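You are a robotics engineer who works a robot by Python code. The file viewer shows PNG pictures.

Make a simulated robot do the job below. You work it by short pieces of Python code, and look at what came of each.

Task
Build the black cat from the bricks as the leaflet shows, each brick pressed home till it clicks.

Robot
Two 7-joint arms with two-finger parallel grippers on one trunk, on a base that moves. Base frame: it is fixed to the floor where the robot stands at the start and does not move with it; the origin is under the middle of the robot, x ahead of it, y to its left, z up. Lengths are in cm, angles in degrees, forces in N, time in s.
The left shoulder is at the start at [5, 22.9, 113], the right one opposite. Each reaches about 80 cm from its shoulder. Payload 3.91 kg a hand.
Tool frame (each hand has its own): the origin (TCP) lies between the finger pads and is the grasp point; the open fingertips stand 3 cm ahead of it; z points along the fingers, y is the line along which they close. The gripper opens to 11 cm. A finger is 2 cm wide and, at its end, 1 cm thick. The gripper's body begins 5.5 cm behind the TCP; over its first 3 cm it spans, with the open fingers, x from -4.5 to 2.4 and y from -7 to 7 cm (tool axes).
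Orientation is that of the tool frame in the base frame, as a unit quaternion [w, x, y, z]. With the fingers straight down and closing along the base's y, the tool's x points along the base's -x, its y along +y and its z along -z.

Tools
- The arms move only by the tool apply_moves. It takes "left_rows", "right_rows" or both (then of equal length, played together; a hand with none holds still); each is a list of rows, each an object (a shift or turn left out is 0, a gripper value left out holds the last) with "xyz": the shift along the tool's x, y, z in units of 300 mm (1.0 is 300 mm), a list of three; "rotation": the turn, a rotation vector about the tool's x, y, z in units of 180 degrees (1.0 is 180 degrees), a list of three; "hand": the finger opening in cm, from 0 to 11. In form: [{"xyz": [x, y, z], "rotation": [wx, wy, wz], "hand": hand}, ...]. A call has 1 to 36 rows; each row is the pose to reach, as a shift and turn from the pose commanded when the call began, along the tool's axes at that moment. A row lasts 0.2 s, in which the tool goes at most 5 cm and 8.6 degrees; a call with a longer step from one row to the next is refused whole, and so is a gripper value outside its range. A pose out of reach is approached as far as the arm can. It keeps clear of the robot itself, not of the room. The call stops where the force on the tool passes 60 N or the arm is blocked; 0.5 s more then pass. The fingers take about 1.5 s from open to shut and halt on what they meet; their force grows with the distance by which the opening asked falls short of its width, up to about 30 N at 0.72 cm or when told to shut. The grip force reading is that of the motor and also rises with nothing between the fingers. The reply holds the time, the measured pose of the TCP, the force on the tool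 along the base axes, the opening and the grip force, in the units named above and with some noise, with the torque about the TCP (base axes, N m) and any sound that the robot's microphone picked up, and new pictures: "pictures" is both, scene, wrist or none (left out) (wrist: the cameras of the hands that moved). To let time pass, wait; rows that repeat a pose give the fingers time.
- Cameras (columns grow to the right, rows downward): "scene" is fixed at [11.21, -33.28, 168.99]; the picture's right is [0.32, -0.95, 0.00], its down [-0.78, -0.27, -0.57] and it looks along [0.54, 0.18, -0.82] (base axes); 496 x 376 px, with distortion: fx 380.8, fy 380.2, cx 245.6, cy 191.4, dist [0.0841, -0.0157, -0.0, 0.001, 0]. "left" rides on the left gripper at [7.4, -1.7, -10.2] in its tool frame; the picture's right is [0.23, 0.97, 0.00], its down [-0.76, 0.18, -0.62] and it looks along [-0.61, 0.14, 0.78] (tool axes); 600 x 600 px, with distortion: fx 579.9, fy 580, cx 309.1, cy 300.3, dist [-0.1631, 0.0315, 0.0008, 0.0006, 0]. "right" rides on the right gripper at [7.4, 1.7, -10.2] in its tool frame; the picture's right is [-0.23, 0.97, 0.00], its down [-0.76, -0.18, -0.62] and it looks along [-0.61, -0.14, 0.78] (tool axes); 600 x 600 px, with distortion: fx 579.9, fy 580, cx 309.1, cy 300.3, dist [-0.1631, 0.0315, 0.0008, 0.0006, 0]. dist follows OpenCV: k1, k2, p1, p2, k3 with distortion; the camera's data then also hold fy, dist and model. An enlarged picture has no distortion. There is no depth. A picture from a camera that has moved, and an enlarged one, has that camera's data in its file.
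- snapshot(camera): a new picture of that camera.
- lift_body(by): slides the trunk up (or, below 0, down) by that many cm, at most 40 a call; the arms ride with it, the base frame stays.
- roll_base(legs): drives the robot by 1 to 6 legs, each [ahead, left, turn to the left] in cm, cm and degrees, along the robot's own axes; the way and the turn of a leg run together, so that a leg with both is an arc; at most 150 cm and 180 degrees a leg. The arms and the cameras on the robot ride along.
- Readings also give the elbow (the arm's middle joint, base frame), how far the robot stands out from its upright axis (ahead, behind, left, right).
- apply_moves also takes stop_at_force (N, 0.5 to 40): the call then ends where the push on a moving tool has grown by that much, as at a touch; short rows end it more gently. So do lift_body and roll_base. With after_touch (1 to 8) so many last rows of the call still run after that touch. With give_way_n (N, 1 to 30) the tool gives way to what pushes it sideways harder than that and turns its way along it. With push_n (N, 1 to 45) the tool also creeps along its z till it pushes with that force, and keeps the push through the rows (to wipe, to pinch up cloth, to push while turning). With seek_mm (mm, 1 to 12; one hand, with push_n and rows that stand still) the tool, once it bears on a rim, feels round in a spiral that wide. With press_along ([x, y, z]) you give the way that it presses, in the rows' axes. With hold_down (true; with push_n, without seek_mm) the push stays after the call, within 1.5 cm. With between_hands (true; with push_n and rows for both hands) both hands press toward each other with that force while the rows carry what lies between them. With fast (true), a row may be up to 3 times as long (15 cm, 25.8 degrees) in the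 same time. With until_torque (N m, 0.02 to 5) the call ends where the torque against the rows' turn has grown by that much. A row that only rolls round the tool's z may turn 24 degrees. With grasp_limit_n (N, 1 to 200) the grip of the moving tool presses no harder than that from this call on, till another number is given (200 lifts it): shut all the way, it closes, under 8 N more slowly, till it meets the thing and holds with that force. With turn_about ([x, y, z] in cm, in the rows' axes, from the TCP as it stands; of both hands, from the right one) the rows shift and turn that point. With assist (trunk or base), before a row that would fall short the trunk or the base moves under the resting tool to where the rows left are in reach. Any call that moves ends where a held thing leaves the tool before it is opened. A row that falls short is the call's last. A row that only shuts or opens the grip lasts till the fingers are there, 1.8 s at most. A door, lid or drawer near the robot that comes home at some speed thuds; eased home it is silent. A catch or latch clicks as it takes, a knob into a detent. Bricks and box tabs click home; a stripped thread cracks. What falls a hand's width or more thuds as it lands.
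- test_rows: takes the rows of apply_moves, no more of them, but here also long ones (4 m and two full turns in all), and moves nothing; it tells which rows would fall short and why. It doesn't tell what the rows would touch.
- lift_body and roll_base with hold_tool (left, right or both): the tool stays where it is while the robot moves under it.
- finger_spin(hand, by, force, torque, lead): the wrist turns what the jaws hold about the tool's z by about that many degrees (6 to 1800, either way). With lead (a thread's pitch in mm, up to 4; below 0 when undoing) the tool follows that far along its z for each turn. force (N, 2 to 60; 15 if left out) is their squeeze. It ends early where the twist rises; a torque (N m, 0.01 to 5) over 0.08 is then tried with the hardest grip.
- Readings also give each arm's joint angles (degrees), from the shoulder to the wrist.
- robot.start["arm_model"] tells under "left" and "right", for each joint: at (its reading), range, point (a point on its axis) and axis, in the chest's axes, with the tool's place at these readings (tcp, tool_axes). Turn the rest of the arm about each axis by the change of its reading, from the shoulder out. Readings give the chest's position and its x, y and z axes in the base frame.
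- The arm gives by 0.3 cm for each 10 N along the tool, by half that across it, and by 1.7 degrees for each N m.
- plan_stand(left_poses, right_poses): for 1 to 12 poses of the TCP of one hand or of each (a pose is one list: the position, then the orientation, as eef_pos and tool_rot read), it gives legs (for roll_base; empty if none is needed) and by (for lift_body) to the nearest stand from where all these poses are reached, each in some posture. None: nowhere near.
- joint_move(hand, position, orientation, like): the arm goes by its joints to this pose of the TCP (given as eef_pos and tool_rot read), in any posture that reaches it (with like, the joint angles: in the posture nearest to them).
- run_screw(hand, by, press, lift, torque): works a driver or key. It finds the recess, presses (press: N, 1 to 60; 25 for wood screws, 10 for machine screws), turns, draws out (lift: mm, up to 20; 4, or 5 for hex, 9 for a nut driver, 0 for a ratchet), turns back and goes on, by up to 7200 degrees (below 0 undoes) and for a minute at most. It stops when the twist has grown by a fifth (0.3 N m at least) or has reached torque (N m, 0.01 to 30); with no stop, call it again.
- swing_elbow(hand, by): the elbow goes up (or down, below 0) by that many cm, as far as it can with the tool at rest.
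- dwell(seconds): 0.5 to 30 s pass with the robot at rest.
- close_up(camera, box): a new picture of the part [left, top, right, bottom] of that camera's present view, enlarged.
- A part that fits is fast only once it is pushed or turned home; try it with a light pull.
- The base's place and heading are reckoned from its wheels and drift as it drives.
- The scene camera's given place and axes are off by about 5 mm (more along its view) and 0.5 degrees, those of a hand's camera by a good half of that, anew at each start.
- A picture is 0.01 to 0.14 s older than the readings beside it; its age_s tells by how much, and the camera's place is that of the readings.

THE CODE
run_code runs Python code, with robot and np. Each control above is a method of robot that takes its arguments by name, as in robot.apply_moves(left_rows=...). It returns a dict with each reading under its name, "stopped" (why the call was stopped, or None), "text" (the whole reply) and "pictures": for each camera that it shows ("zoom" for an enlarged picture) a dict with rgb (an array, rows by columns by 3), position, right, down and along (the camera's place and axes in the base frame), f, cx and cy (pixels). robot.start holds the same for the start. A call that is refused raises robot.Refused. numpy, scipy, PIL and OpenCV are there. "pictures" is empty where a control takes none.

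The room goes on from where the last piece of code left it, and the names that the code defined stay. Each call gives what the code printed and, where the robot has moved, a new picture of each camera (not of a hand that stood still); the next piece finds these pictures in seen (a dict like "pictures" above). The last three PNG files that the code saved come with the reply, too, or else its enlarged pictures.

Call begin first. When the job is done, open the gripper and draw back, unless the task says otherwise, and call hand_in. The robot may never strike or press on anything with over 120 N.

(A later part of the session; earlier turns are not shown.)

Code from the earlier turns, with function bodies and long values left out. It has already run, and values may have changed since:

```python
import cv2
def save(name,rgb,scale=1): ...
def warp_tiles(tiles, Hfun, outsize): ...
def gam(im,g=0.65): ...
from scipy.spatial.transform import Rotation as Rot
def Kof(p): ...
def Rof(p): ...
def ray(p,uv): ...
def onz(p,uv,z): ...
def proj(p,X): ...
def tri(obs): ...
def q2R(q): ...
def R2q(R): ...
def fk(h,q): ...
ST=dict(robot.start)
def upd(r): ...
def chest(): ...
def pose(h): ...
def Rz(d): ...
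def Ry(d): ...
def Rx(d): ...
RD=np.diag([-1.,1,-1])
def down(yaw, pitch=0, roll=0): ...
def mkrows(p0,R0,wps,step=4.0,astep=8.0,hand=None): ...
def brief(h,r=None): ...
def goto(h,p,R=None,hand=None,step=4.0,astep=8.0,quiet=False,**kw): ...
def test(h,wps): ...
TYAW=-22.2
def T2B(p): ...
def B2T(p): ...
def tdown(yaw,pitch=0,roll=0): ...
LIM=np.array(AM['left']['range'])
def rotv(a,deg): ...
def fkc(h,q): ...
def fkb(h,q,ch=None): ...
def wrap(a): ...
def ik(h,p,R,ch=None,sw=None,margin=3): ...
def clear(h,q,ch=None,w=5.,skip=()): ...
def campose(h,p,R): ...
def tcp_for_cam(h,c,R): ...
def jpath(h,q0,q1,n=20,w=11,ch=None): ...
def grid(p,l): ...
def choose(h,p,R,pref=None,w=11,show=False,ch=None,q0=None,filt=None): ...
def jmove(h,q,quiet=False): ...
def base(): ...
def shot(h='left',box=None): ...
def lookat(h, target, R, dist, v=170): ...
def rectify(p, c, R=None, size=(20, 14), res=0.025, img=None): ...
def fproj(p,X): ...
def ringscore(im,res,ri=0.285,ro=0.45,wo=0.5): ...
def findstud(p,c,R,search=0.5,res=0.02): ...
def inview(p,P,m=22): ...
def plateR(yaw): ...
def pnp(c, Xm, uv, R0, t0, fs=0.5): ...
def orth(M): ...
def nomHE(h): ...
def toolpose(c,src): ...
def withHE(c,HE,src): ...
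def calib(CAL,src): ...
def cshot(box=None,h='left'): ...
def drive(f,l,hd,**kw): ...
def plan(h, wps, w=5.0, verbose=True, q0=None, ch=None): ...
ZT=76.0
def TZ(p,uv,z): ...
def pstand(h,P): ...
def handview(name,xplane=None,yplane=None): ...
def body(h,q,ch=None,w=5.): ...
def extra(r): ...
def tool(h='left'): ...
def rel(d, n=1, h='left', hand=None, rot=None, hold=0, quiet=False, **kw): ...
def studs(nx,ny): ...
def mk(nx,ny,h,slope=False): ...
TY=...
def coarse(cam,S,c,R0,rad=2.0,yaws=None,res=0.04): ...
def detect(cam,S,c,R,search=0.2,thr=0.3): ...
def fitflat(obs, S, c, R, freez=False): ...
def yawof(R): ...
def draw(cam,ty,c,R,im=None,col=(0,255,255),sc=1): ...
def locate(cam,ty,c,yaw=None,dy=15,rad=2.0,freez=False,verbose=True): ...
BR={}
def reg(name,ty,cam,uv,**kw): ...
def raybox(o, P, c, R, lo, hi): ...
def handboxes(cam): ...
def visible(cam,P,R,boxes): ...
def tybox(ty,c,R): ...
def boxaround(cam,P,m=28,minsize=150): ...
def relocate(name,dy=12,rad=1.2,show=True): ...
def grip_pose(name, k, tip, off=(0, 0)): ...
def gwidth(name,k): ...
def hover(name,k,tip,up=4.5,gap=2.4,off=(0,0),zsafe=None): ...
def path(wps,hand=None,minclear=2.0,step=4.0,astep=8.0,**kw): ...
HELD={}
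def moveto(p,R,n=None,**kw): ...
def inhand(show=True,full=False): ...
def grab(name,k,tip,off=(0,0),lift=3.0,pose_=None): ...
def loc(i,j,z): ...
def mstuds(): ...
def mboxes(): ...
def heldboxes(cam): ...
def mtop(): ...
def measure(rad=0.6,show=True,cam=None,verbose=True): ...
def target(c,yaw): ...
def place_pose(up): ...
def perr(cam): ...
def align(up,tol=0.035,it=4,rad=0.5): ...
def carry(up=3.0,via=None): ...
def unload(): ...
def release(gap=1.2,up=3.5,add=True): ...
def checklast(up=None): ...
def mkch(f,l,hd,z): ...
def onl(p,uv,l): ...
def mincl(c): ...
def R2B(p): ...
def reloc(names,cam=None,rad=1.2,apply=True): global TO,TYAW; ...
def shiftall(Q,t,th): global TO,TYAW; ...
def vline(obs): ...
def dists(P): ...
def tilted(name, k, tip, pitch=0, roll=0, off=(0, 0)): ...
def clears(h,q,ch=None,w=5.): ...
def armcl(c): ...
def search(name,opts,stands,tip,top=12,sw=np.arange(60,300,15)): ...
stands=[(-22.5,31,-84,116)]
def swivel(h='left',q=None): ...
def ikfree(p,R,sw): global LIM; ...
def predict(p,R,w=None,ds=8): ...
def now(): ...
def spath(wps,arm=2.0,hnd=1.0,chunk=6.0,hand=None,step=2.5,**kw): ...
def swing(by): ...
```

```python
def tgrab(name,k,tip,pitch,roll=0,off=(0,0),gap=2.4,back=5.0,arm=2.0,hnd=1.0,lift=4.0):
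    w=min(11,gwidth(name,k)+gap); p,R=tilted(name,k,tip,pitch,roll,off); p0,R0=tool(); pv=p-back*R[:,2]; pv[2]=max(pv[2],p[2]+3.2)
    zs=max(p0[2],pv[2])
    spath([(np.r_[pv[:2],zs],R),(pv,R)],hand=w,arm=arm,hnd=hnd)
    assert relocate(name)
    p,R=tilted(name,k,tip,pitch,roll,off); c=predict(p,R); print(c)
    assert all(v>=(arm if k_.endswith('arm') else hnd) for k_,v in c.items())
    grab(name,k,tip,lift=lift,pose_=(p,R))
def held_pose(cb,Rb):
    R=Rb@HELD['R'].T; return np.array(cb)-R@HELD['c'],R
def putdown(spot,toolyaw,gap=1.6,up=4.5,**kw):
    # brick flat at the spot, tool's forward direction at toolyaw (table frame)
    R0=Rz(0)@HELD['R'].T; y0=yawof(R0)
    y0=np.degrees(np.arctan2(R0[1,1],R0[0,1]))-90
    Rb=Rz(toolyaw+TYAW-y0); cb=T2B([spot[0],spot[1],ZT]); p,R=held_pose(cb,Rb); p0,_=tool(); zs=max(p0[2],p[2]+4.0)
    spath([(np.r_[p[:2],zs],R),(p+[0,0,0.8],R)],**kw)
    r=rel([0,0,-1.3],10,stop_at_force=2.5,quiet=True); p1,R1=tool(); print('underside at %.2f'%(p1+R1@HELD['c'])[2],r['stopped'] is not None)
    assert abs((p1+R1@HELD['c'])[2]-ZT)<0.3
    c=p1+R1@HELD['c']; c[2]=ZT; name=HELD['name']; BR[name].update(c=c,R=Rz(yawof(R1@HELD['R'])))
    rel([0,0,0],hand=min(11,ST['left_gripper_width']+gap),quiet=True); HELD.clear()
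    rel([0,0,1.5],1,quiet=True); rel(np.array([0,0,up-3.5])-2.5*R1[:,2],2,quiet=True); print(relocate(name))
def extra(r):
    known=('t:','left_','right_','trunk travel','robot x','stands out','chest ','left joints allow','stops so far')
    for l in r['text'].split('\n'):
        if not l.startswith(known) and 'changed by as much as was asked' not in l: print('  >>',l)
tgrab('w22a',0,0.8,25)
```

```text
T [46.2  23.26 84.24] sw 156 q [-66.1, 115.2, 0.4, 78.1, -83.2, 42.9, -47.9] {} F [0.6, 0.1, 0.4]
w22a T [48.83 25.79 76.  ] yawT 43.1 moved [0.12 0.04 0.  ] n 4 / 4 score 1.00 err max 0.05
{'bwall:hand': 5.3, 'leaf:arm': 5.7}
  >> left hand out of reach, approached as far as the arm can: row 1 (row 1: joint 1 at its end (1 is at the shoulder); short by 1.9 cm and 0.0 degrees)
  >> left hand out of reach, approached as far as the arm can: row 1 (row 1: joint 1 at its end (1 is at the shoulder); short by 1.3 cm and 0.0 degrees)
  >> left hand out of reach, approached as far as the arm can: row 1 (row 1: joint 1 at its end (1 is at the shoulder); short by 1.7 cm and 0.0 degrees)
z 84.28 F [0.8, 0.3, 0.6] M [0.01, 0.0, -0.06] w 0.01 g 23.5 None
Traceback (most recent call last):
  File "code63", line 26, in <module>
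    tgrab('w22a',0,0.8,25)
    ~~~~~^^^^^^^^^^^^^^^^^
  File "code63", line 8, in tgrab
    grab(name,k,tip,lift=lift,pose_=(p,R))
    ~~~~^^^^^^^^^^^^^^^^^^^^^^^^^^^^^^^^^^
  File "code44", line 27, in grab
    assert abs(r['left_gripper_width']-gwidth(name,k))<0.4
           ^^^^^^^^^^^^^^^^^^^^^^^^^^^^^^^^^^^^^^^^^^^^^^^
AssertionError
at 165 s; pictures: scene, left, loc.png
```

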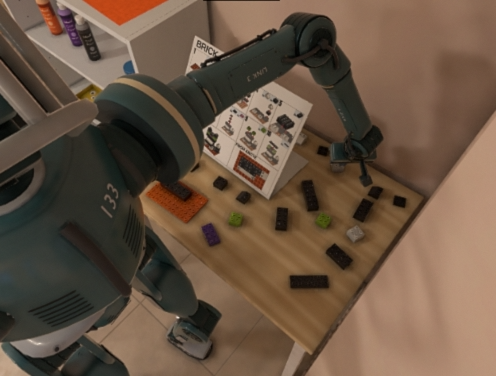

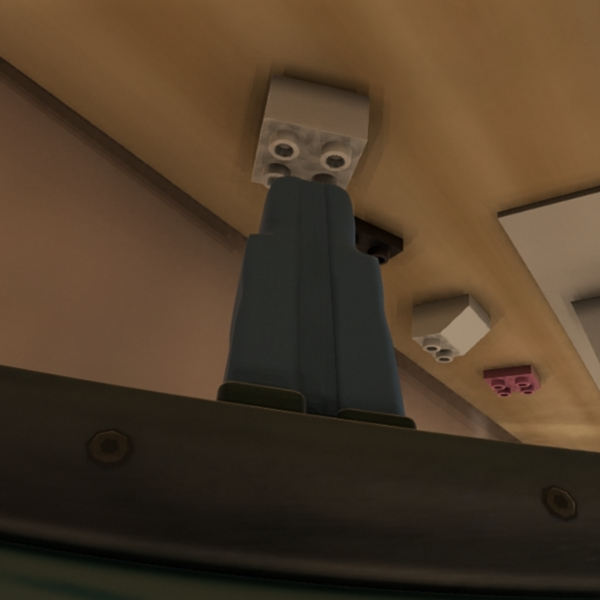

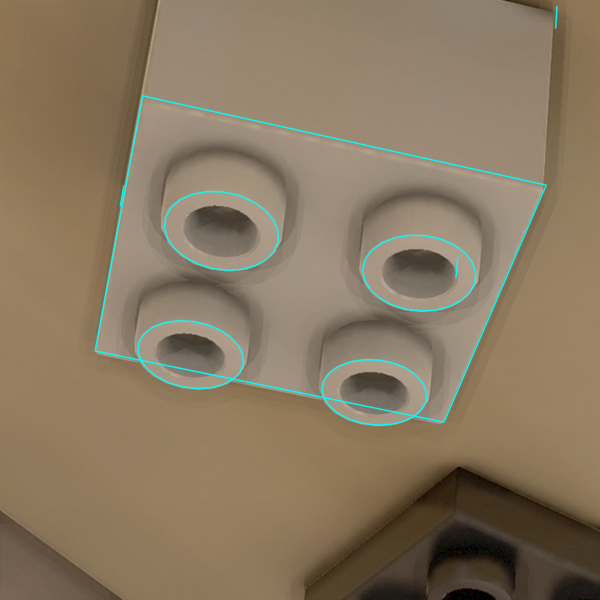

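```python
def grab(name,k,tip,off=(0,0),lift=3.0,pose_=None):
    p,R=pose_ or grip_pose(name,k,tip,off)
    p0,R0=tool(); t=robot.test_rows(left_rows=mkrows(p0,R0,[(p+[0,0,2.2],R),(p,R),(p+[0,0,lift],R)],2,7))['text']; assert 'every row is in reach' in t,t
    moveto(p+[0,0,2.2],R,quiet=True); assert np.linalg.norm(tool()[0]-p-[0,0,2.2])<0.5
    r=moveto(p,R,n=4,stop_at_force=4,quiet=True); assert not r['stopped'],r['stopped']
    p1,R1=tool(); assert np.linalg.norm(p1-p)<0.5
    if np.linalg.norm(p1-p)>0.1: moveto(p,R,quiet=True)
    r=rel([0,0,0],hand=0); p1,R1=tool(); b=BR[name]
    assert abs(r['left_gripper_width']-gwidth(name,k))<0.4
    HELD.clear(); HELD.update(name=name,ty=b['ty'],c=R1.T@(b['c']-p1),R=R1.T@b['R']); print('expected',HELD['c'],'yaw %.2f'%yawof(RD@HELD['R']))
    rel([0,0,lift],2); inhand()
rel([0,0,1.0],hand=5.6); now()
p,R=tilted('w22a',0,0.8,25)
for ch,nm_ in((None,'here'),(mkch(-23,40,-92,123),'-92')):
    print(nm_)
    for a,q in ik('left',p,R,ch,sw=np.arange(100,200,10)):
        if q[5]>0: print(a,q.round(),armcl(clears('left',q,ch)))
```

```text
z 85.30 F [0.0, -0.1, 0.1] M [0.0, 0.0, 0.0] w 5.65 g 0.1 None
T [46.37 23.45 85.3 ] sw 153 q [-61.7, 113.8, -1.6, 79.7, -85.6, 44.3, -47.3] {} F [0.0, -0.1, 0.1]
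here
100 [   2.   71.  -27.   68. -126.   71.  -61.] 1.9
110 [  13.   75.  -46.   68. -119.   66.  -57.] 2.3
120 [  33.   78.  -74.   68. -111.   61.  -55.] 3.0
130 [  59.   78. -108.   68. -104.   55.  -53.] 4.0
140 [  79.   75. -136.   68.  -97.   50.  -51.] 4.9
-92
100 [ -44.   63.   21.   71. -128.   69.  -64.] 2.7
110 [ -48.   68.   17.   71. -121.   64.  -61.] 3.1
120 [ -53.   74.   13.   71. -115.   59.  -58.] 3.8
130 [ -58.   80.   10.   71. -108.   53.  -55.] 4.5
150 [-38.  91. -26.  71. -94.  42. -52.] 6
at 167 s; pictures: scene, left
```

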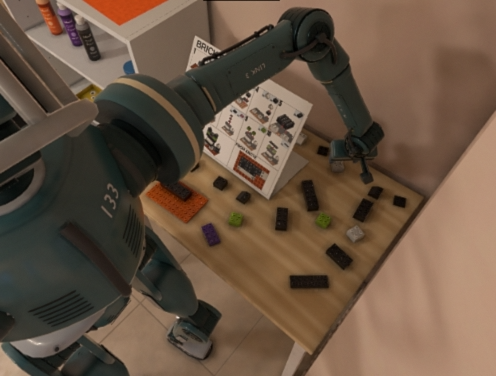

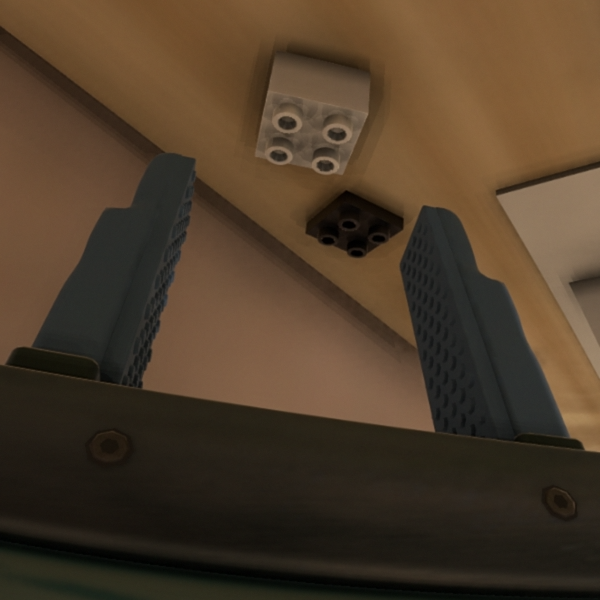

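```python
rel([0,0,5],2); swing(-6)
p1,R1=tool()
for a,q in ik('left',p1,R1,sw=np.arange(90,160,10)):
    if q[5]>0: print(a,q.round(),armcl(clears('left',q)))
```

```text
z 90.11 F [0.8, 0.1, 0.4] M [-0.03, 0.0, -0.03] w 5.65 g 0.1 None
T [46.25 23.42 90.07] sw 120 q [-33.6, 94.6, -1.1, 85.5, -106.1, 69.2, -51.3] {} F [-0.6, 0.2, 0.3]
90 [ -20.   75.    7.   85. -126.   88.  -60.] 6
100 [ -23.   81.    3.   85. -119.   82.  -57.] 6
110 [ -19.   88.   -8.   85. -112.   76.  -54.] 6
120 [ -36.   95.    1.   85. -106.   69.  -51.] 6
130 [-38. 101.  -5.  85. -99.  62. -50.] 6
140 [-41. 108.  -9.  85. -92.  56. -49.] 6
150 [-44. 115. -13.  85. -85.  49. -49.] 6
at 169 s; pictures: scene, left
```

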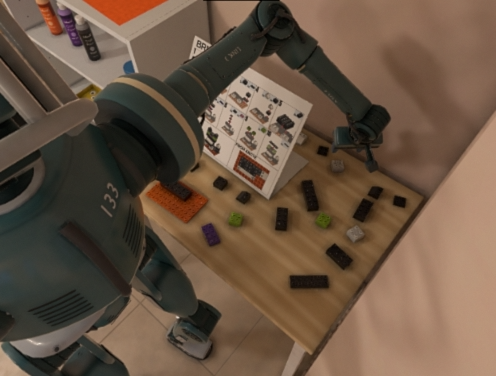

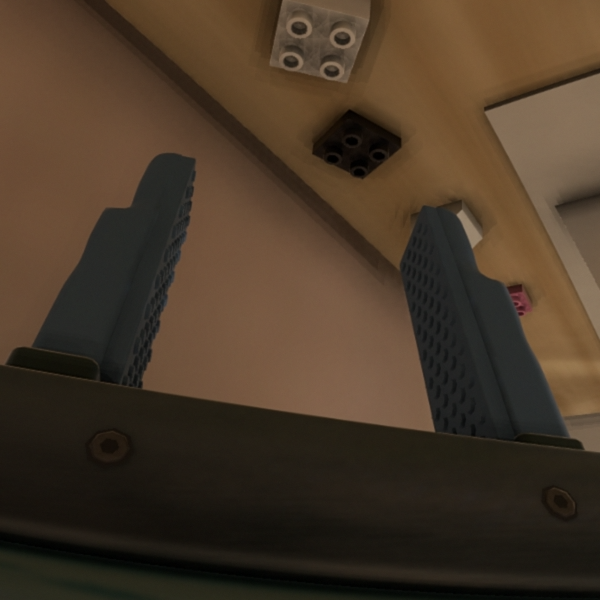

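```python
def jto(p,R,sws,want=lambda q:abs(q[2]+80),minc=2.5,go=True):
    q0=np.array(ST['left_joint angles']); w=ST['left_gripper_width']; L=[]
    for a,q in ik('left',p,R,sw=sws,margin=8):
        if np.abs(q[4:]-q0[4:]).max()>120: continue
        jp=jpath('left',q0,q,w=w); L.append((want(q),a,q,jp))
    L.sort(key=lambda x:x[0]); L=[x for x in L if x[3][0][0]>=minc]
    _,a,q,jp=L[0]; print('jto sw',a,q.round(),jp)
    if go: jmove('left',q,quiet=True); now()
p,R=tilted('w22a',0,0.8,25)
jto(p-5*R[:,2]+[0,0,1],R,np.arange(118,135,3))
relocate('w22a'); p,R=tilted('w22a',0,0.8,25); print(predict(p,R))
grab('w22a',0,0.8,lift=4,pose_=(p,R)); now()
```

```text
jto sw 118 [  53.   84.  -90.   79. -110.   67.  -51.] ((5.4, 'leaf', 'fore'), array([46., 23., 85.]), array([47., 26., 90.]))
T [46.38 23.53 85.1 ] sw 117 q [46.5, 84.2, -82.3, 78.6, -110.7, 67.9, -52.2] {} F [-0.6, 0.2, -1.3]
w22a T [48.77 25.81 76.  ] yawT 43.0 moved [-0.05  0.04  0.  ] n 4 / 4 score 1.00 err max 0.06
{'bwall:hand': 5.4, 'leaf:arm': 2.3}
z 79.59 F [-0.4, -0.3, 0.0] M [0.03, -0.03, -0.01] w 3.08 g 30.4 None
expected [ 0.377 -0.11   3.781] yaw -0.03
z 83.67 F [-1.2, -0.4, -0.4] M [-0.01, 0.02, 0.01] w 3.09 g 30.3 None
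in hand [0.366 0.002 3.889] yaw -0.14 n 4 score 0.87 err 0.53 6dof tilt [-23.522  -0.136] c [0.292 0.015 3.973] e 0.35
T [47.88 25.21 83.67] sw 121 q [47.2, 84.1, -86.9, 75.1, -109.1, 63.0, -54.0] {'leaf:arm': 4.5} F [-1.2, -0.4, -0.4]
at 177 s; pictures: scene, left, loc.png, hand.png
```

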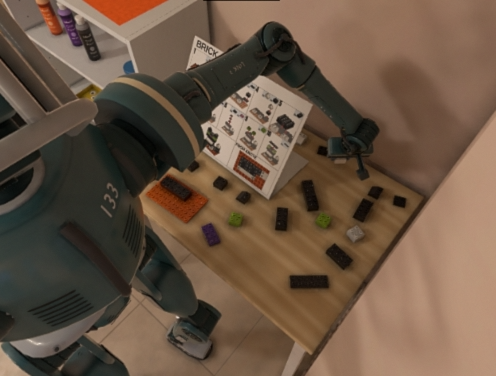

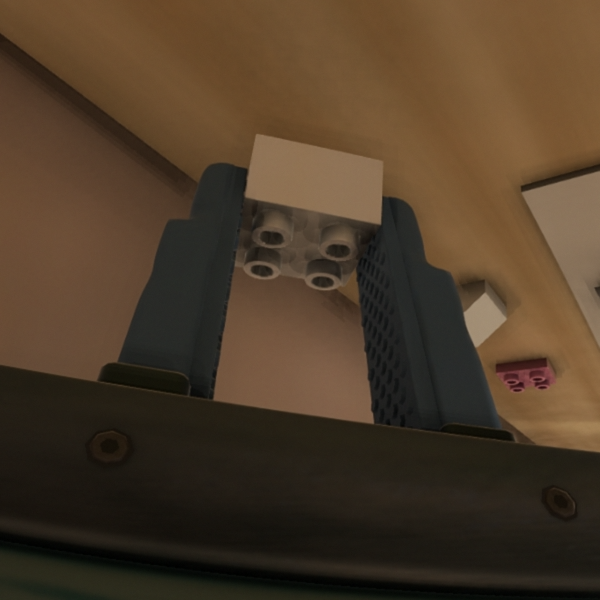

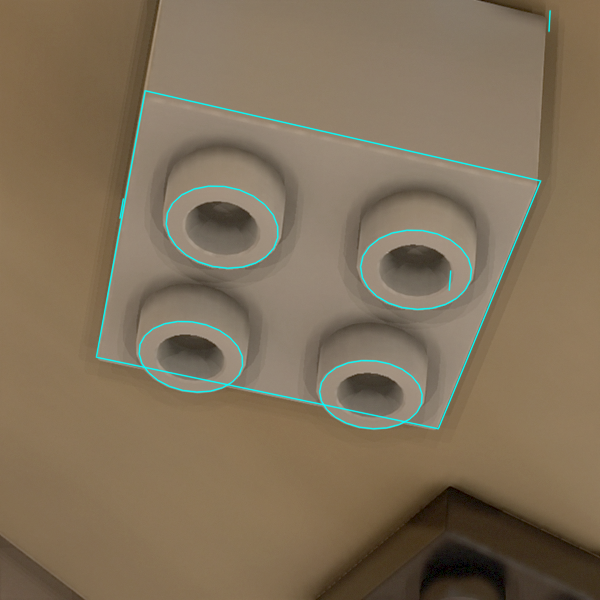

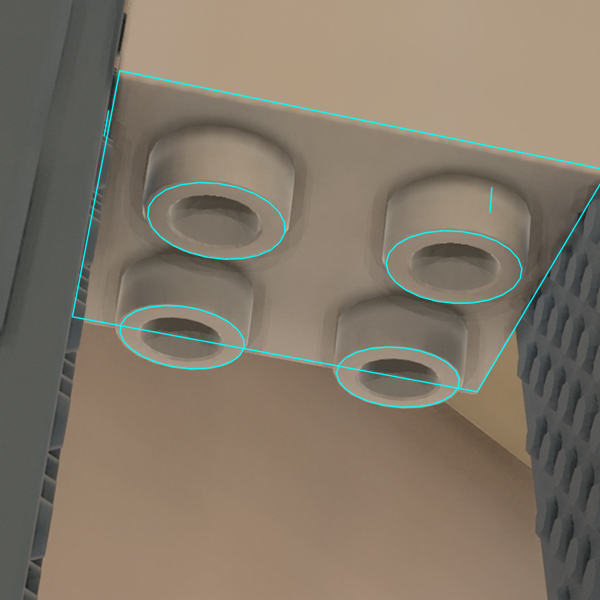

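```python
putdown((23.0,17.3),0)
```

```text
T [21.61 17.39 80.39] sw 105 q [44.5, 70.7, -91.7, 115.3, -144.1, 77.3, -37.4] {} F [-0.5, 0.9, -0.9]
underside at 75.89 True
w22a T [22.74 17.21 76.  ] yawT 0.2 moved [-0.2   0.02  0.  ] n 4 / 4 score 0.95 err max 0.10
True
at 187 s; pictures: scene, left, loc.png
```

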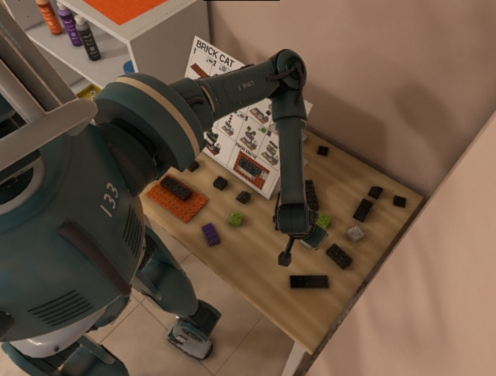

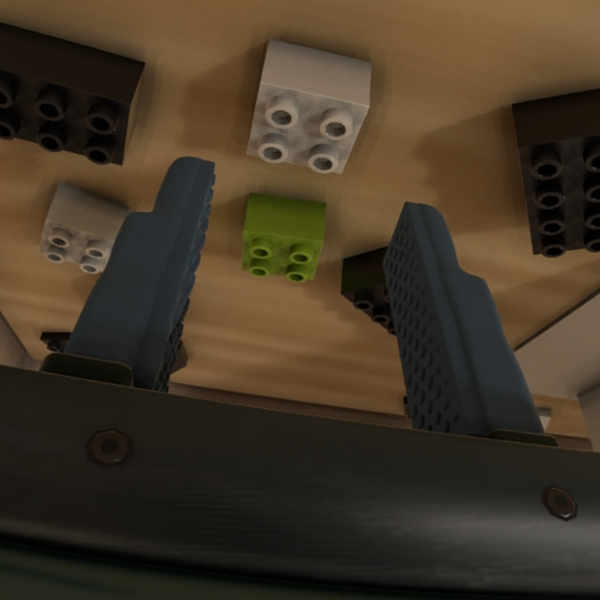

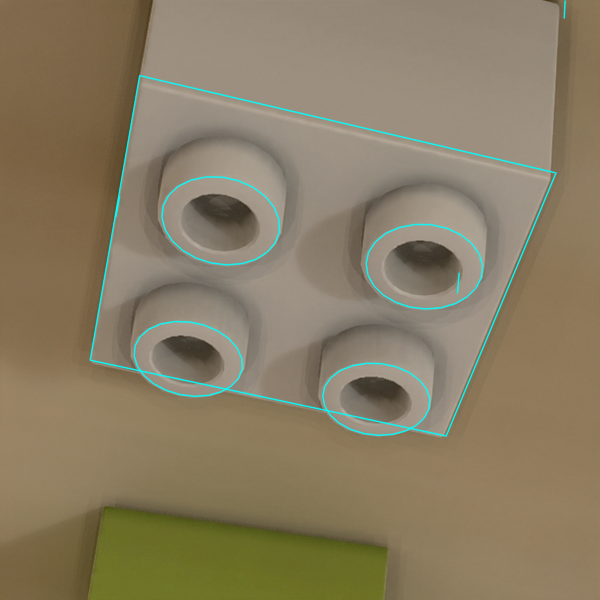

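```python
p0,R0=tool()
spath([(p0+[0,0,3],R0),(T2B([30,21,88]),tdown(48,8))],hand=5.6); print(relocate('b26a'))
p,R=tilted('b26a',0,1.0,45,0,(-3.0,0)); print(B2T(p),predict(p,R))
spath([(p+[0,0,4],R)])
```

```text
T [29.94 20.94 88.1 ] sw 113 q [48.0, 93.1, -81.6, 111.4, -105.8, 64.9, -28.4] {} F [0.0, -0.2, 0.3]
b26a T [34.67 25.62 76.  ] yawT 48.4 moved [0.08 0.04 0.  ] n 12 / 12 score 1.04 err max 0.11
True
[31.265 21.795 79.121] {'table:hand': 3.4}
T [31.2  21.89 83.05] sw 108 q [48.4, 69.1, -89.0, 95.9, -124.2, 97.8, -14.7] {} F [0.2, -0.1, -0.1]
at 193 s; pictures: scene, left, loc.png
```

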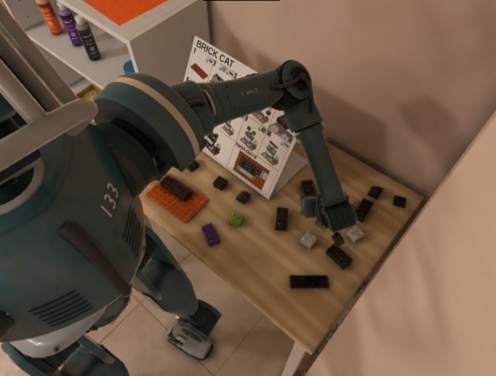

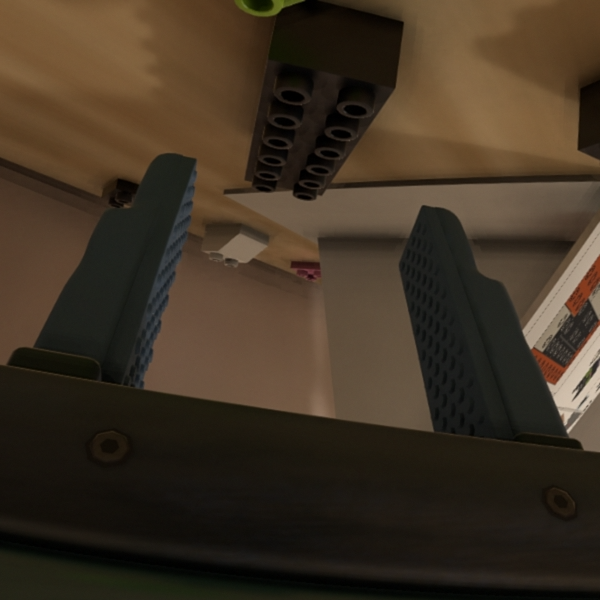

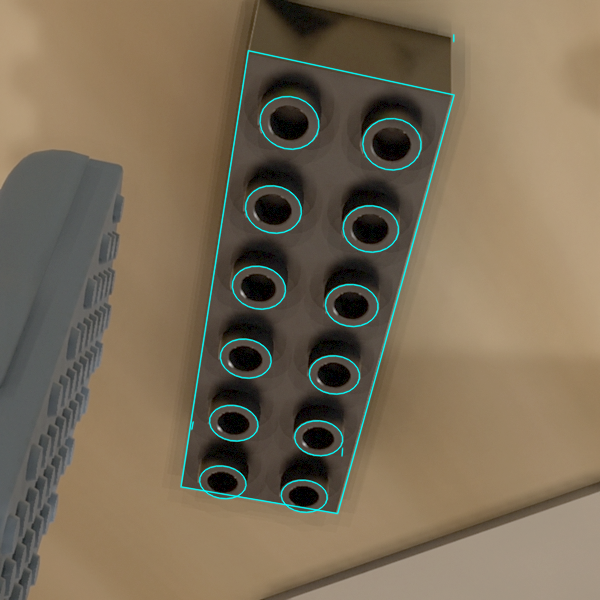

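```python
r=moveto(p,R,n=6,stop_at_force=3); assert not r['stopped']
r=rel([0,0,0],hand=0); p1,R1=tool(); b=BR['b26a']
HELD.clear(); HELD.update(name='b26a',ty='b26',c=R1.T@(b['c']-p1),R=R1.T@b['R']); print(HELD)
rel([0,0,5],3)
def showheld(name='hand.png',sc=1.5,extra_=()):
    cam=cshot(); p,R=cam['tool']; im=cv2.resize(gam(cam['rgb'],.55),None,fx=sc,fy=sc,interpolation=cv2.INTER_CUBIC)
    def box(t,c,Rb,col):
        a,b=t['nx']*.8,t['ny']*.8; V=np.array([[x,y,z] for x in(-a,a) for y in(-b,b) for z in(0,t['h'])]); U=(fproj(cam,c+V@Rb.T)+.5)*sc
        for i in range(8):
            for j in range(i):
                if bin(i^j).count('1')==1: cv2.line(im,tuple(U[i].astype(int)),tuple(U[j].astype(int)),col,1,cv2.LINE_AA)
    if HELD: box(TY[HELD['ty']],p+R@HELD['c'],R@HELD['R'],(0,255,255))
    for n in extra_: box(TY[BR[n]['ty']],BR[n]['c'],BR[n]['R'],(0,255,0))
    save(name,im[:int(450*sc)])
showheld()
```

```text
z 79.16 F [-0.4, 0.2, 0.4] M [-0.02, 0.02, 0.01] w 5.55 g 0.1 None
z 79.16 F [-0.4, 0.2, 0.6] M [0.0, 0.01, 0.0] w 3.1 g 30.1 None
{'name': 'b26a', 'ty': 'b26', 'c': array([-1.383,  0.145,  5.83 ]), 'R': array([[-0.709, -0.001, -0.705],
       [-0.   ,  1.   , -0.001],
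       [ 0.705, -0.   , -0.709]])}
z 84.32 F [0.4, 0.7, -0.3] M [0.0, 0.0, 0.0] w 3.1 g 30.3 None
at 197 s; pictures: scene, left, hand.png
```

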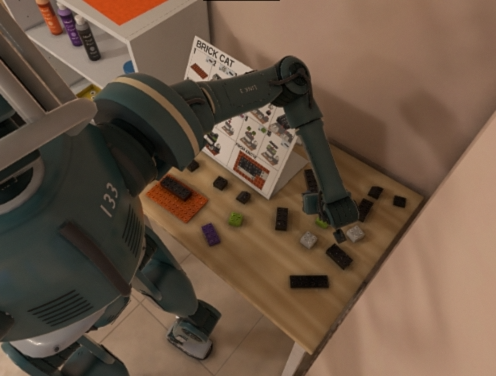

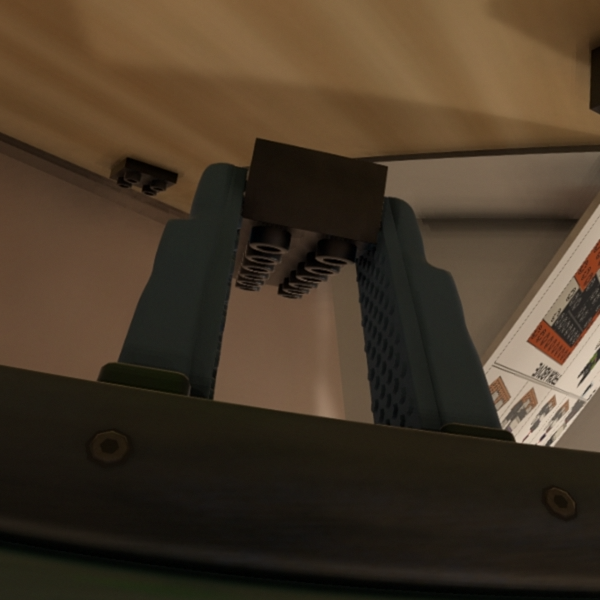

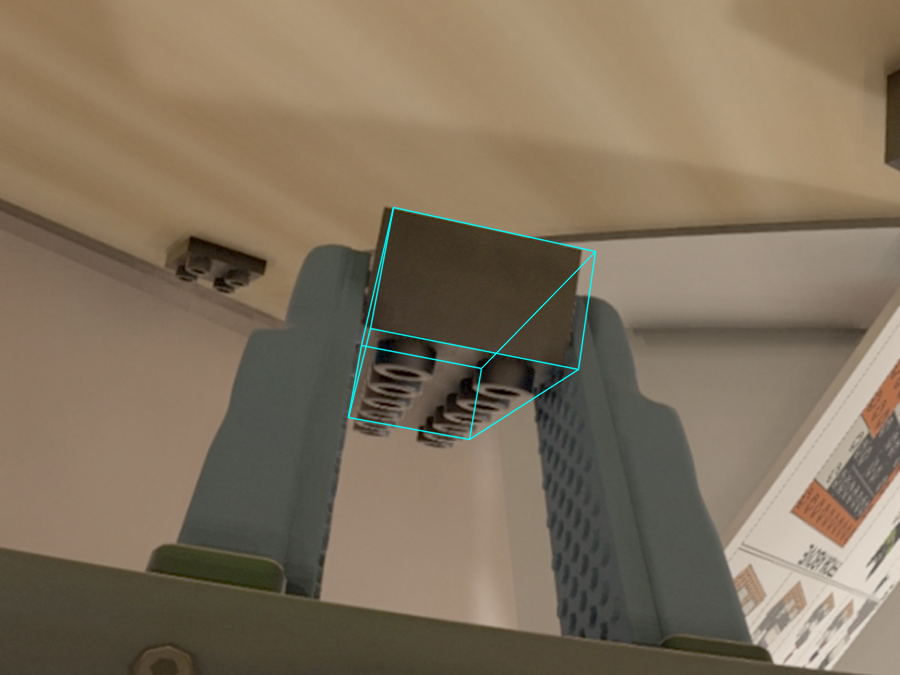

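```python
HELD['c'][1]=0.0
EDGE=HELD['c']+HELD['R']@[4.8,0,0]; print(EDGE)
def rake(f,l,h,yaw):
    R=tdown(yaw); return T2B([f,l,ZT+h])-R@EDGE,R
p0,R0=tool(); spath([(p0+[0,0,6],R0),rake(44,26,5,50)])
for P in [(53.6,35.4,.25,50),(50,45.6,.25,87),(50,55,.25,87),(48.6,55,3.5,87),(49,30,.25,87),(48.6,22,.25,87)]:
    p,R=rake(*P); print(P,B2T(p).round(1))
    for a,q in ik('left',p,R,sw=[110,125,140,155,170],margin=6):
        if q[5]>0: print('   ',a,q.round(),clears('left',q,w=3.1))
```

```text
[-4.787 -0.002  9.215]
T [41.07 22.31 90.08] sw 117 q [52.0, 97.4, -83.6, 89.9, -84.3, 58.8, -58.8] {'leaf:hand': 5.8} F [0.2, 0.5, 0.6]
(53.6, 35.4, 0.25, 50) [50.5 31.7 85.5]
    110 [-58.  77.  31.  65. -85.  62. -86.] {'bwall:arm': 3.0, 'bwall:hand': 1.0, 'leaf:arm': 2.9, 'leaf:hand': 6.0}
    125 [  95.   97. -134.   65.  -71.   54.  -88.] {'bwall:arm': 3.0, 'bwall:hand': 1.0, 'leaf:arm': 3.7, 'leaf:hand': 6.0}
    140 [ 16.  95. -68.  65. -55.  47. -93.] {'bwall:arm': 3.0, 'bwall:hand': 1.0, 'leaf:arm': 4.2, 'leaf:hand': 6.0}
    155 [ -31.  100.  -34.   65.  -37.   41. -101.] {'bwall:arm': 3.0, 'bwall:hand': 1.0, 'leaf:arm': 4.4, 'leaf:hand': 6.0}
    170 [ -49.  107.  -30.   65.  -16.   38. -113.] {'bwall:arm': 3.0, 'bwall:hand': 1.0, 'leaf:arm': 4.6, 'leaf:hand': 6.0}
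(50, 45.6, 0.25, 87) [49.7 40.8 85.5]
    110 [ 106.  115. -132.   69.  -86.   62.  -57.] {'bwall:arm': 3.6, 'bwall:hand': 1.5, 'leaf:arm': 2.3, 'leaf:hand': 5.1, 'gusset:hand': 3.8}
    125 [  89.  109. -129.   69.  -73.   53.  -59.] {'bwall:arm': 3.6, 'bwall:hand': 1.5, 'leaf:arm': 3.1, 'leaf:hand': 5.1, 'gusset:hand': 3.8}
    140 [  64.  105. -118.   69.  -58.   45.  -63.] {'bwall:arm': 3.6, 'bwall:hand': 1.5, 'leaf:arm': 3.6, 'leaf:hand': 5.1, 'gusset:hand': 3.8}
    155 [ 29. 102. -96.  69. -39.  39. -72.] {'bwall:arm': 3.6, 'bwall:hand': 1.5, 'leaf:arm': 4.0, 'leaf:hand': 5.1, 'gusset:hand': 3.8}
    170 [-10. 103. -70.  69. -17.  35. -85.] {'bwall:arm': 3.6, 'bwall:hand': 1.5, 'leaf:arm': 4.1, 'leaf:hand': 5.1, 'gusset:hand': 3.8}
(50, 55, 0.25, 87) [49.7 50.2 85.5]
    110 [ 103.  123. -128.   65.  -85.   62.  -70.] {'bwall:arm': 3.4, 'bwall:hand': 1.3, 'frame:arm': 2.8, 'frame:hand': 4.1, 'leaf:arm': 1.9, 'leaf:hand': 5.1}
    125 [  91.  118. -131.   65.  -71.   54.  -72.] {'bwall:arm': 3.4, 'bwall:hand': 1.3, 'frame:arm': 2.8, 'frame:hand': 4.1, 'leaf:arm': 2.7, 'leaf:hand': 5.1}
    140 [  77.  113. -131.   65.  -56.   47.  -77.] {'bwall:arm': 3.4, 'bwall:hand': 1.3, 'frame:arm': 2.8, 'frame:hand': 4.1, 'leaf:arm': 3.3, 'leaf:hand': 5.1}
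    155 [  60.  108. -127.   65.  -37.   41.  -85.] {'bwall:arm': 3.4, 'bwall:hand': 1.3, 'frame:arm': 2.8, 'frame:hand': 4.1, 'leaf:arm': 3.7, 'leaf:hand': 5.1}
    170 [  35.  104. -116.   65.  -16.   37.  -97.] {'bwall:arm': 3.4, 'bwall:hand': 1.3, 'frame:arm': 2.8, 'frame:hand': 4.1, 'leaf:arm': 3.9, 'leaf:hand': 5.1}
(48.6, 55, 3.5, 87) [48.3 50.2 88.7]
    110 [  95.  127. -120.   74.  -85.   64.  -67.] {'bwall:arm': 4.8, 'bwall:hand': 2.7, 'frame:arm': 3.6, 'frame:hand': 3.9, 'leaf:arm': 4.1, 'leaf:hand': 2.7}
    125 [  81.  122. -121.   74.  -72.   55.  -69.] {'bwall:arm': 4.8, 'bwall:hand': 2.7, 'frame:arm': 3.6, 'frame:hand': 3.9, 'leaf:arm': 4.6, 'leaf:hand': 2.7}
    140 [  66.  118. -120.   74.  -57.   47.  -74.] {'bwall:arm': 4.8, 'bwall:hand': 2.7, 'frame:arm': 3.6, 'frame:hand': 3.9, 'leaf:arm': 4.9, 'leaf:hand': 2.7}
    155 [  48.  114. -116.   74.  -39.   40.  -83.] {'bwall:arm': 4.8, 'bwall:hand': 2.7, 'frame:arm': 3.6, 'frame:hand': 3.9, 'leaf:arm': 5.0, 'leaf:hand': 2.7}
    170 [  26.  110. -107.   74.  -16.   36.  -96.] {'bwall:arm': 4.8, 'bwall:hand': 2.7, 'frame:arm': 3.6, 'frame:hand': 3.9, 'leaf:arm': 5.1, 'leaf:hand': 2.7}
(49, 30, 0.25, 87) [48.7 25.2 85.5]
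    110 [-31.  82.   4.  66. -85.  62. -41.] {'bwall:arm': 5.0, 'bwall:hand': 2.8, 'leaf:arm': 3.0}
    125 [ 30.  90. -70.  66. -72.  54. -43.] {'bwall:arm': 5.0, 'bwall:hand': 2.8, 'leaf:arm': 4.1}
    140 [-49.  98.  -4.  66. -56.  47. -47.] {'bwall:arm': 5.0, 'bwall:hand': 2.8, 'leaf:arm': 5.0}
    155 [-54. 106. -11.  66. -38.  41. -56.] {'bwall:arm': 5.0, 'bwall:hand': 2.8, 'leaf:arm': 5.7}
    170 [-60. 114. -18.  66. -16.  37. -68.] {'bwall:arm': 5.0, 'bwall:hand': 2.8}
(48.6, 22, 0.25, 87) [48.3 17.2 85.5]
    110 [ 45.  78. -72.  57. -82.  63. -38.] {'bwall:arm': 5.5, 'bwall:hand': 3.4}
    125 [  79.   77. -118.   57.  -68.   56.  -40.] {'bwall:arm': 5.5, 'bwall:hand': 3.4}
at 201 s; pictures: scene, left
```

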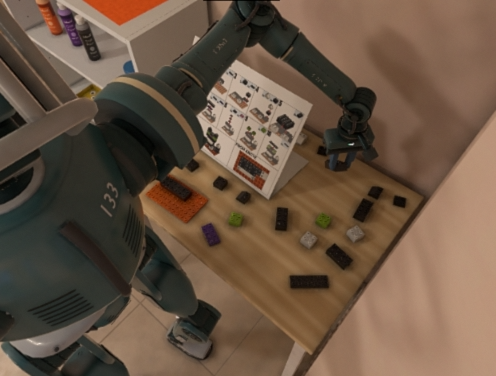

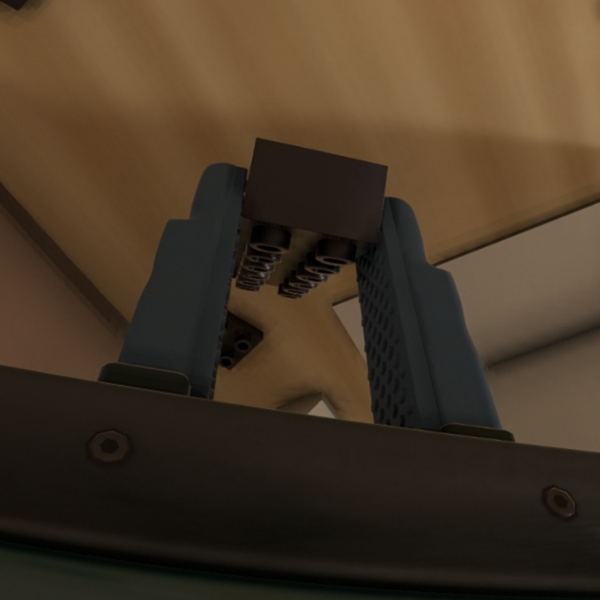

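```python
spath([rake(53.85,34.5,3.0,35)],hnd=1.3)
spath([rake(53.85,34.5,0.25,35)],hnd=1.3,step=0.7,stop_at_force=3)
spath([rake(48,29.8,0.25,38),rake(42.6,23.6,0.25,42)],hnd=1.3,step=0.8,stop_at_force=4)
spath([rake(43.3,24.3,0.6,42),rake(43.3,24.3,5,42)],step=1.5)
showheld(extra_=['p22a'])
```

```text
T [49.82 31.79 88.14] sw 131 q [48.8, 99.0, -93.0, 70.3, -65.5, 52.3, -102.5] {'bwall:arm': 3.7, 'bwall:hand': 1.9, 'leaf:arm': 5.4, 'leaf:hand': 4.9} F [-0.1, 0.1, -0.1]
T [49.92 31.66 85.46] sw 135 q [47.4, 95.4, -95.8, 66.7, -61.6, 48.7, -105.0] {'bwall:arm': 3.6, 'bwall:hand': 1.8, 'leaf:arm': 3.7, 'leaf:hand': 5.5} F [-0.5, 0.1, -0.3]
T [39.13 20.34 85.47] sw 119 q [48.0, 90.9, -84.5, 88.1, -88.1, 53.7, -61.7] {} F [0.2, -0.1, -0.7]
T [39.67 21.14 90.2 ] sw 115 q [53.4, 96.8, -83.9, 92.3, -86.4, 59.4, -63.2] {} F [-0.9, -0.4, -1.1]
at 215 s; pictures: scene, left, hand.png
```

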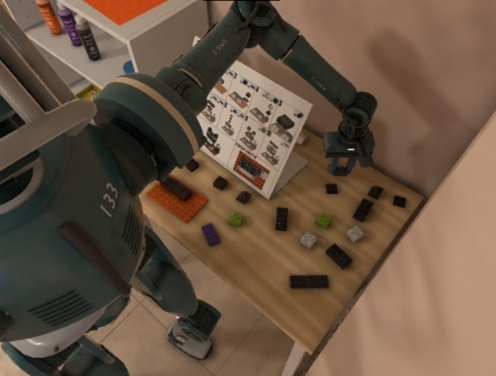

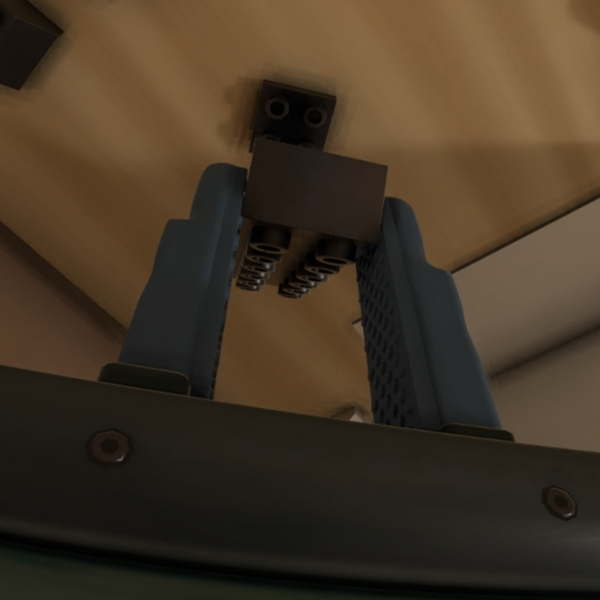

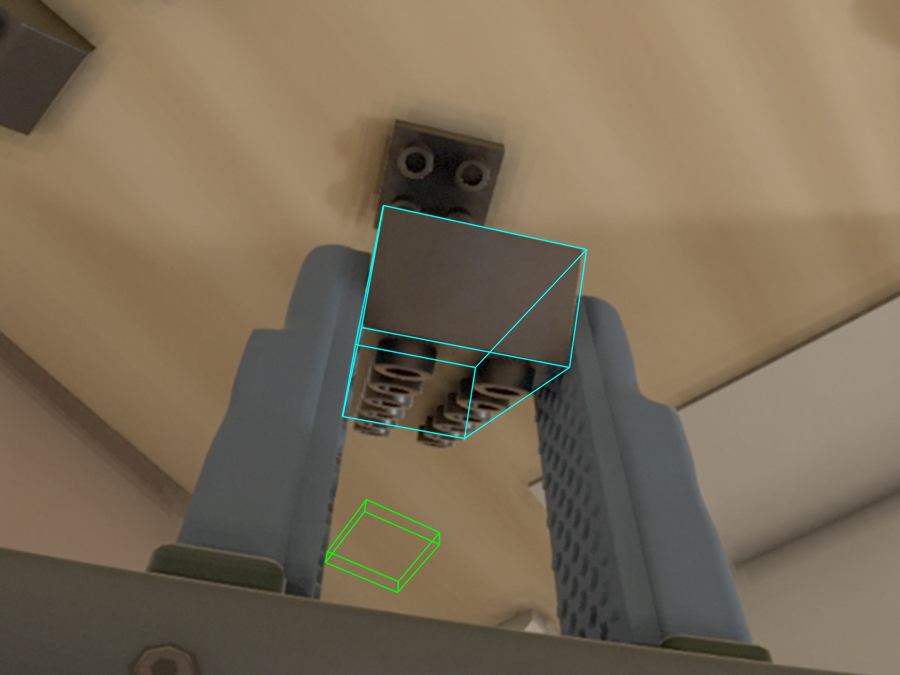

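```python
BR['p22a'].update(c=T2B([41.2,22.2,ZT]),R=Rz(42+TYAW))
spath([rake(48.6,27,4.0,87)])
spath([rake(48.6,45.7,3.6,87)],hnd=1.5,chunk=5,stop_at_force=4)
spath([rake(50.1,45.7,2.0,87),rake(50.1,45.7,0.25,87)],hnd=1.2,step=0.7,stop_at_force=3)
showheld(extra_=['ws22','pink'])
```

```text
T [48.31 22.28 89.19] sw 116 q [51.6, 90.2, -82.4, 68.6, -77.7, 61.6, -37.7] {'bwall:arm': 5.5, 'bwall:hand': 3.3} F [-1.0, -0.5, -0.4]
T [48.42 40.92 88.67] sw 139 q [53.5, 110.0, -105.8, 77.4, -59.7, 46.0, -59.7] {'bwall:arm': 5.0, 'bwall:hand': 2.8, 'leaf:arm': 5.0, 'leaf:hand': 2.8, 'gusset:hand': 3.3} F [-0.6, 0.1, -0.9]
T [49.82 40.97 85.36] sw 144 q [55.5, 103.4, -113.0, 69.2, -52.4, 43.2, -65.5] {'bwall:arm': 3.6, 'bwall:hand': 1.5, 'leaf:arm': 3.7, 'leaf:hand': 5.1, 'gusset:hand': 3.8} F [0.0, 0.0, -0.5]
at 229 s; pictures: scene, left, hand.png
```

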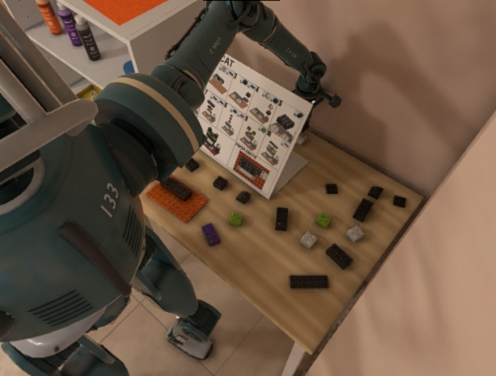

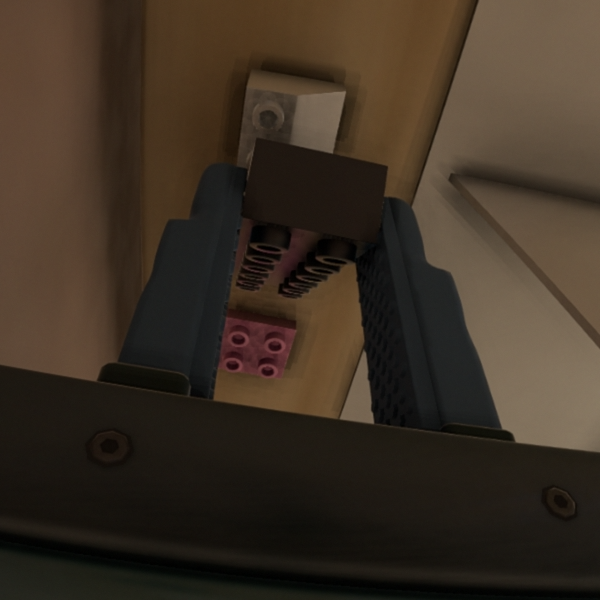

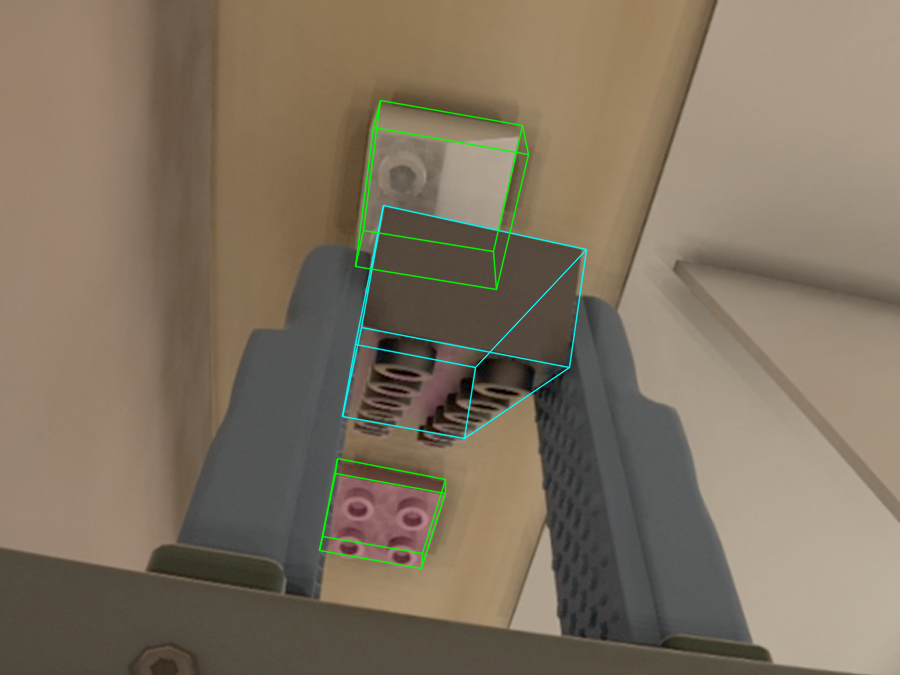

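```python
spath([rake(50.0,35,0.25,87)],hnd=1.2,step=0.7,stop_at_force=4)
a_=cshot()
save('a.png',gam(a_['rgb'][:420],.55),1.5)
```

```text
T [49.76 30.2  85.45] sw 132 q [54.2, 94.3, -99.7, 66.7, -65.3, 50.4, -50.0] {'bwall:arm': 3.8, 'bwall:hand': 1.7, 'leaf:arm': 3.6, 'leaf:hand': 5.7} F [0.2, 0.8, 0.0]
at 234 s; pictures: scene, left, a.png
```

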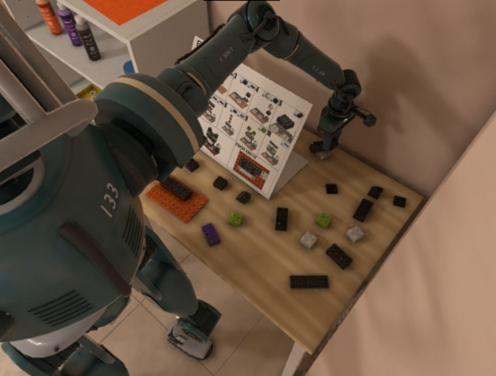

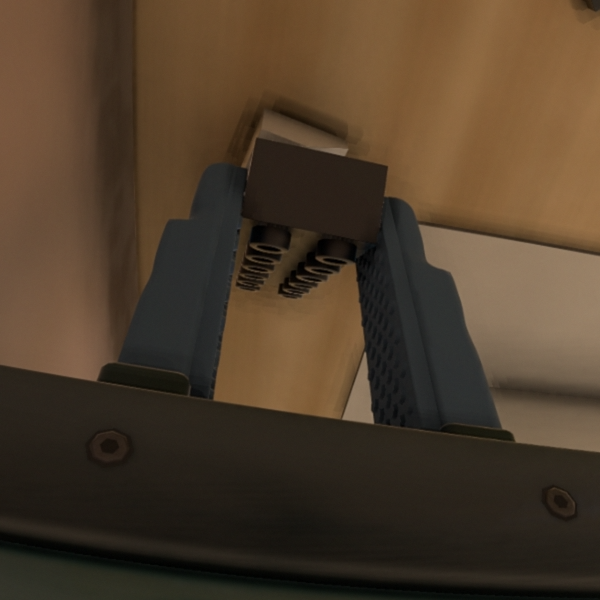

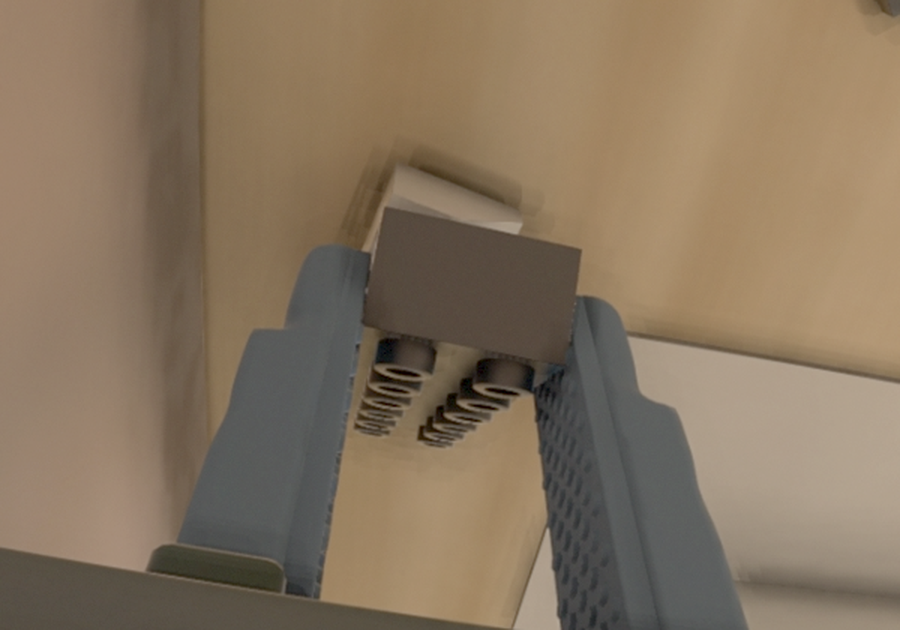

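```python
spath([rake(49.5,23.0,0.25,87)],hnd=1.2,step=0.7,stop_at_force=4)
spath([rake(49.5,24.5,0.5,87),rake(49.0,26,4.0,87)],step=1.2)
showheld()
```

```text
T [49.31 18.26 85.57] sw 118 q [60.8, 78.9, -94.5, 54.6, -74.0, 60.0, -41.5] {'bwall:arm': 4.5, 'bwall:hand': 2.4} F [0.1, 0.2, -0.2]
T [48.92 21.23 89.36] sw 115 q [62.6, 88.0, -92.2, 65.2, -77.3, 63.0, -39.0] {'bwall:arm': 4.8, 'bwall:hand': 2.7} F [-0.8, -0.3, -0.4]
at 241 s; pictures: scene, left, hand.png
```

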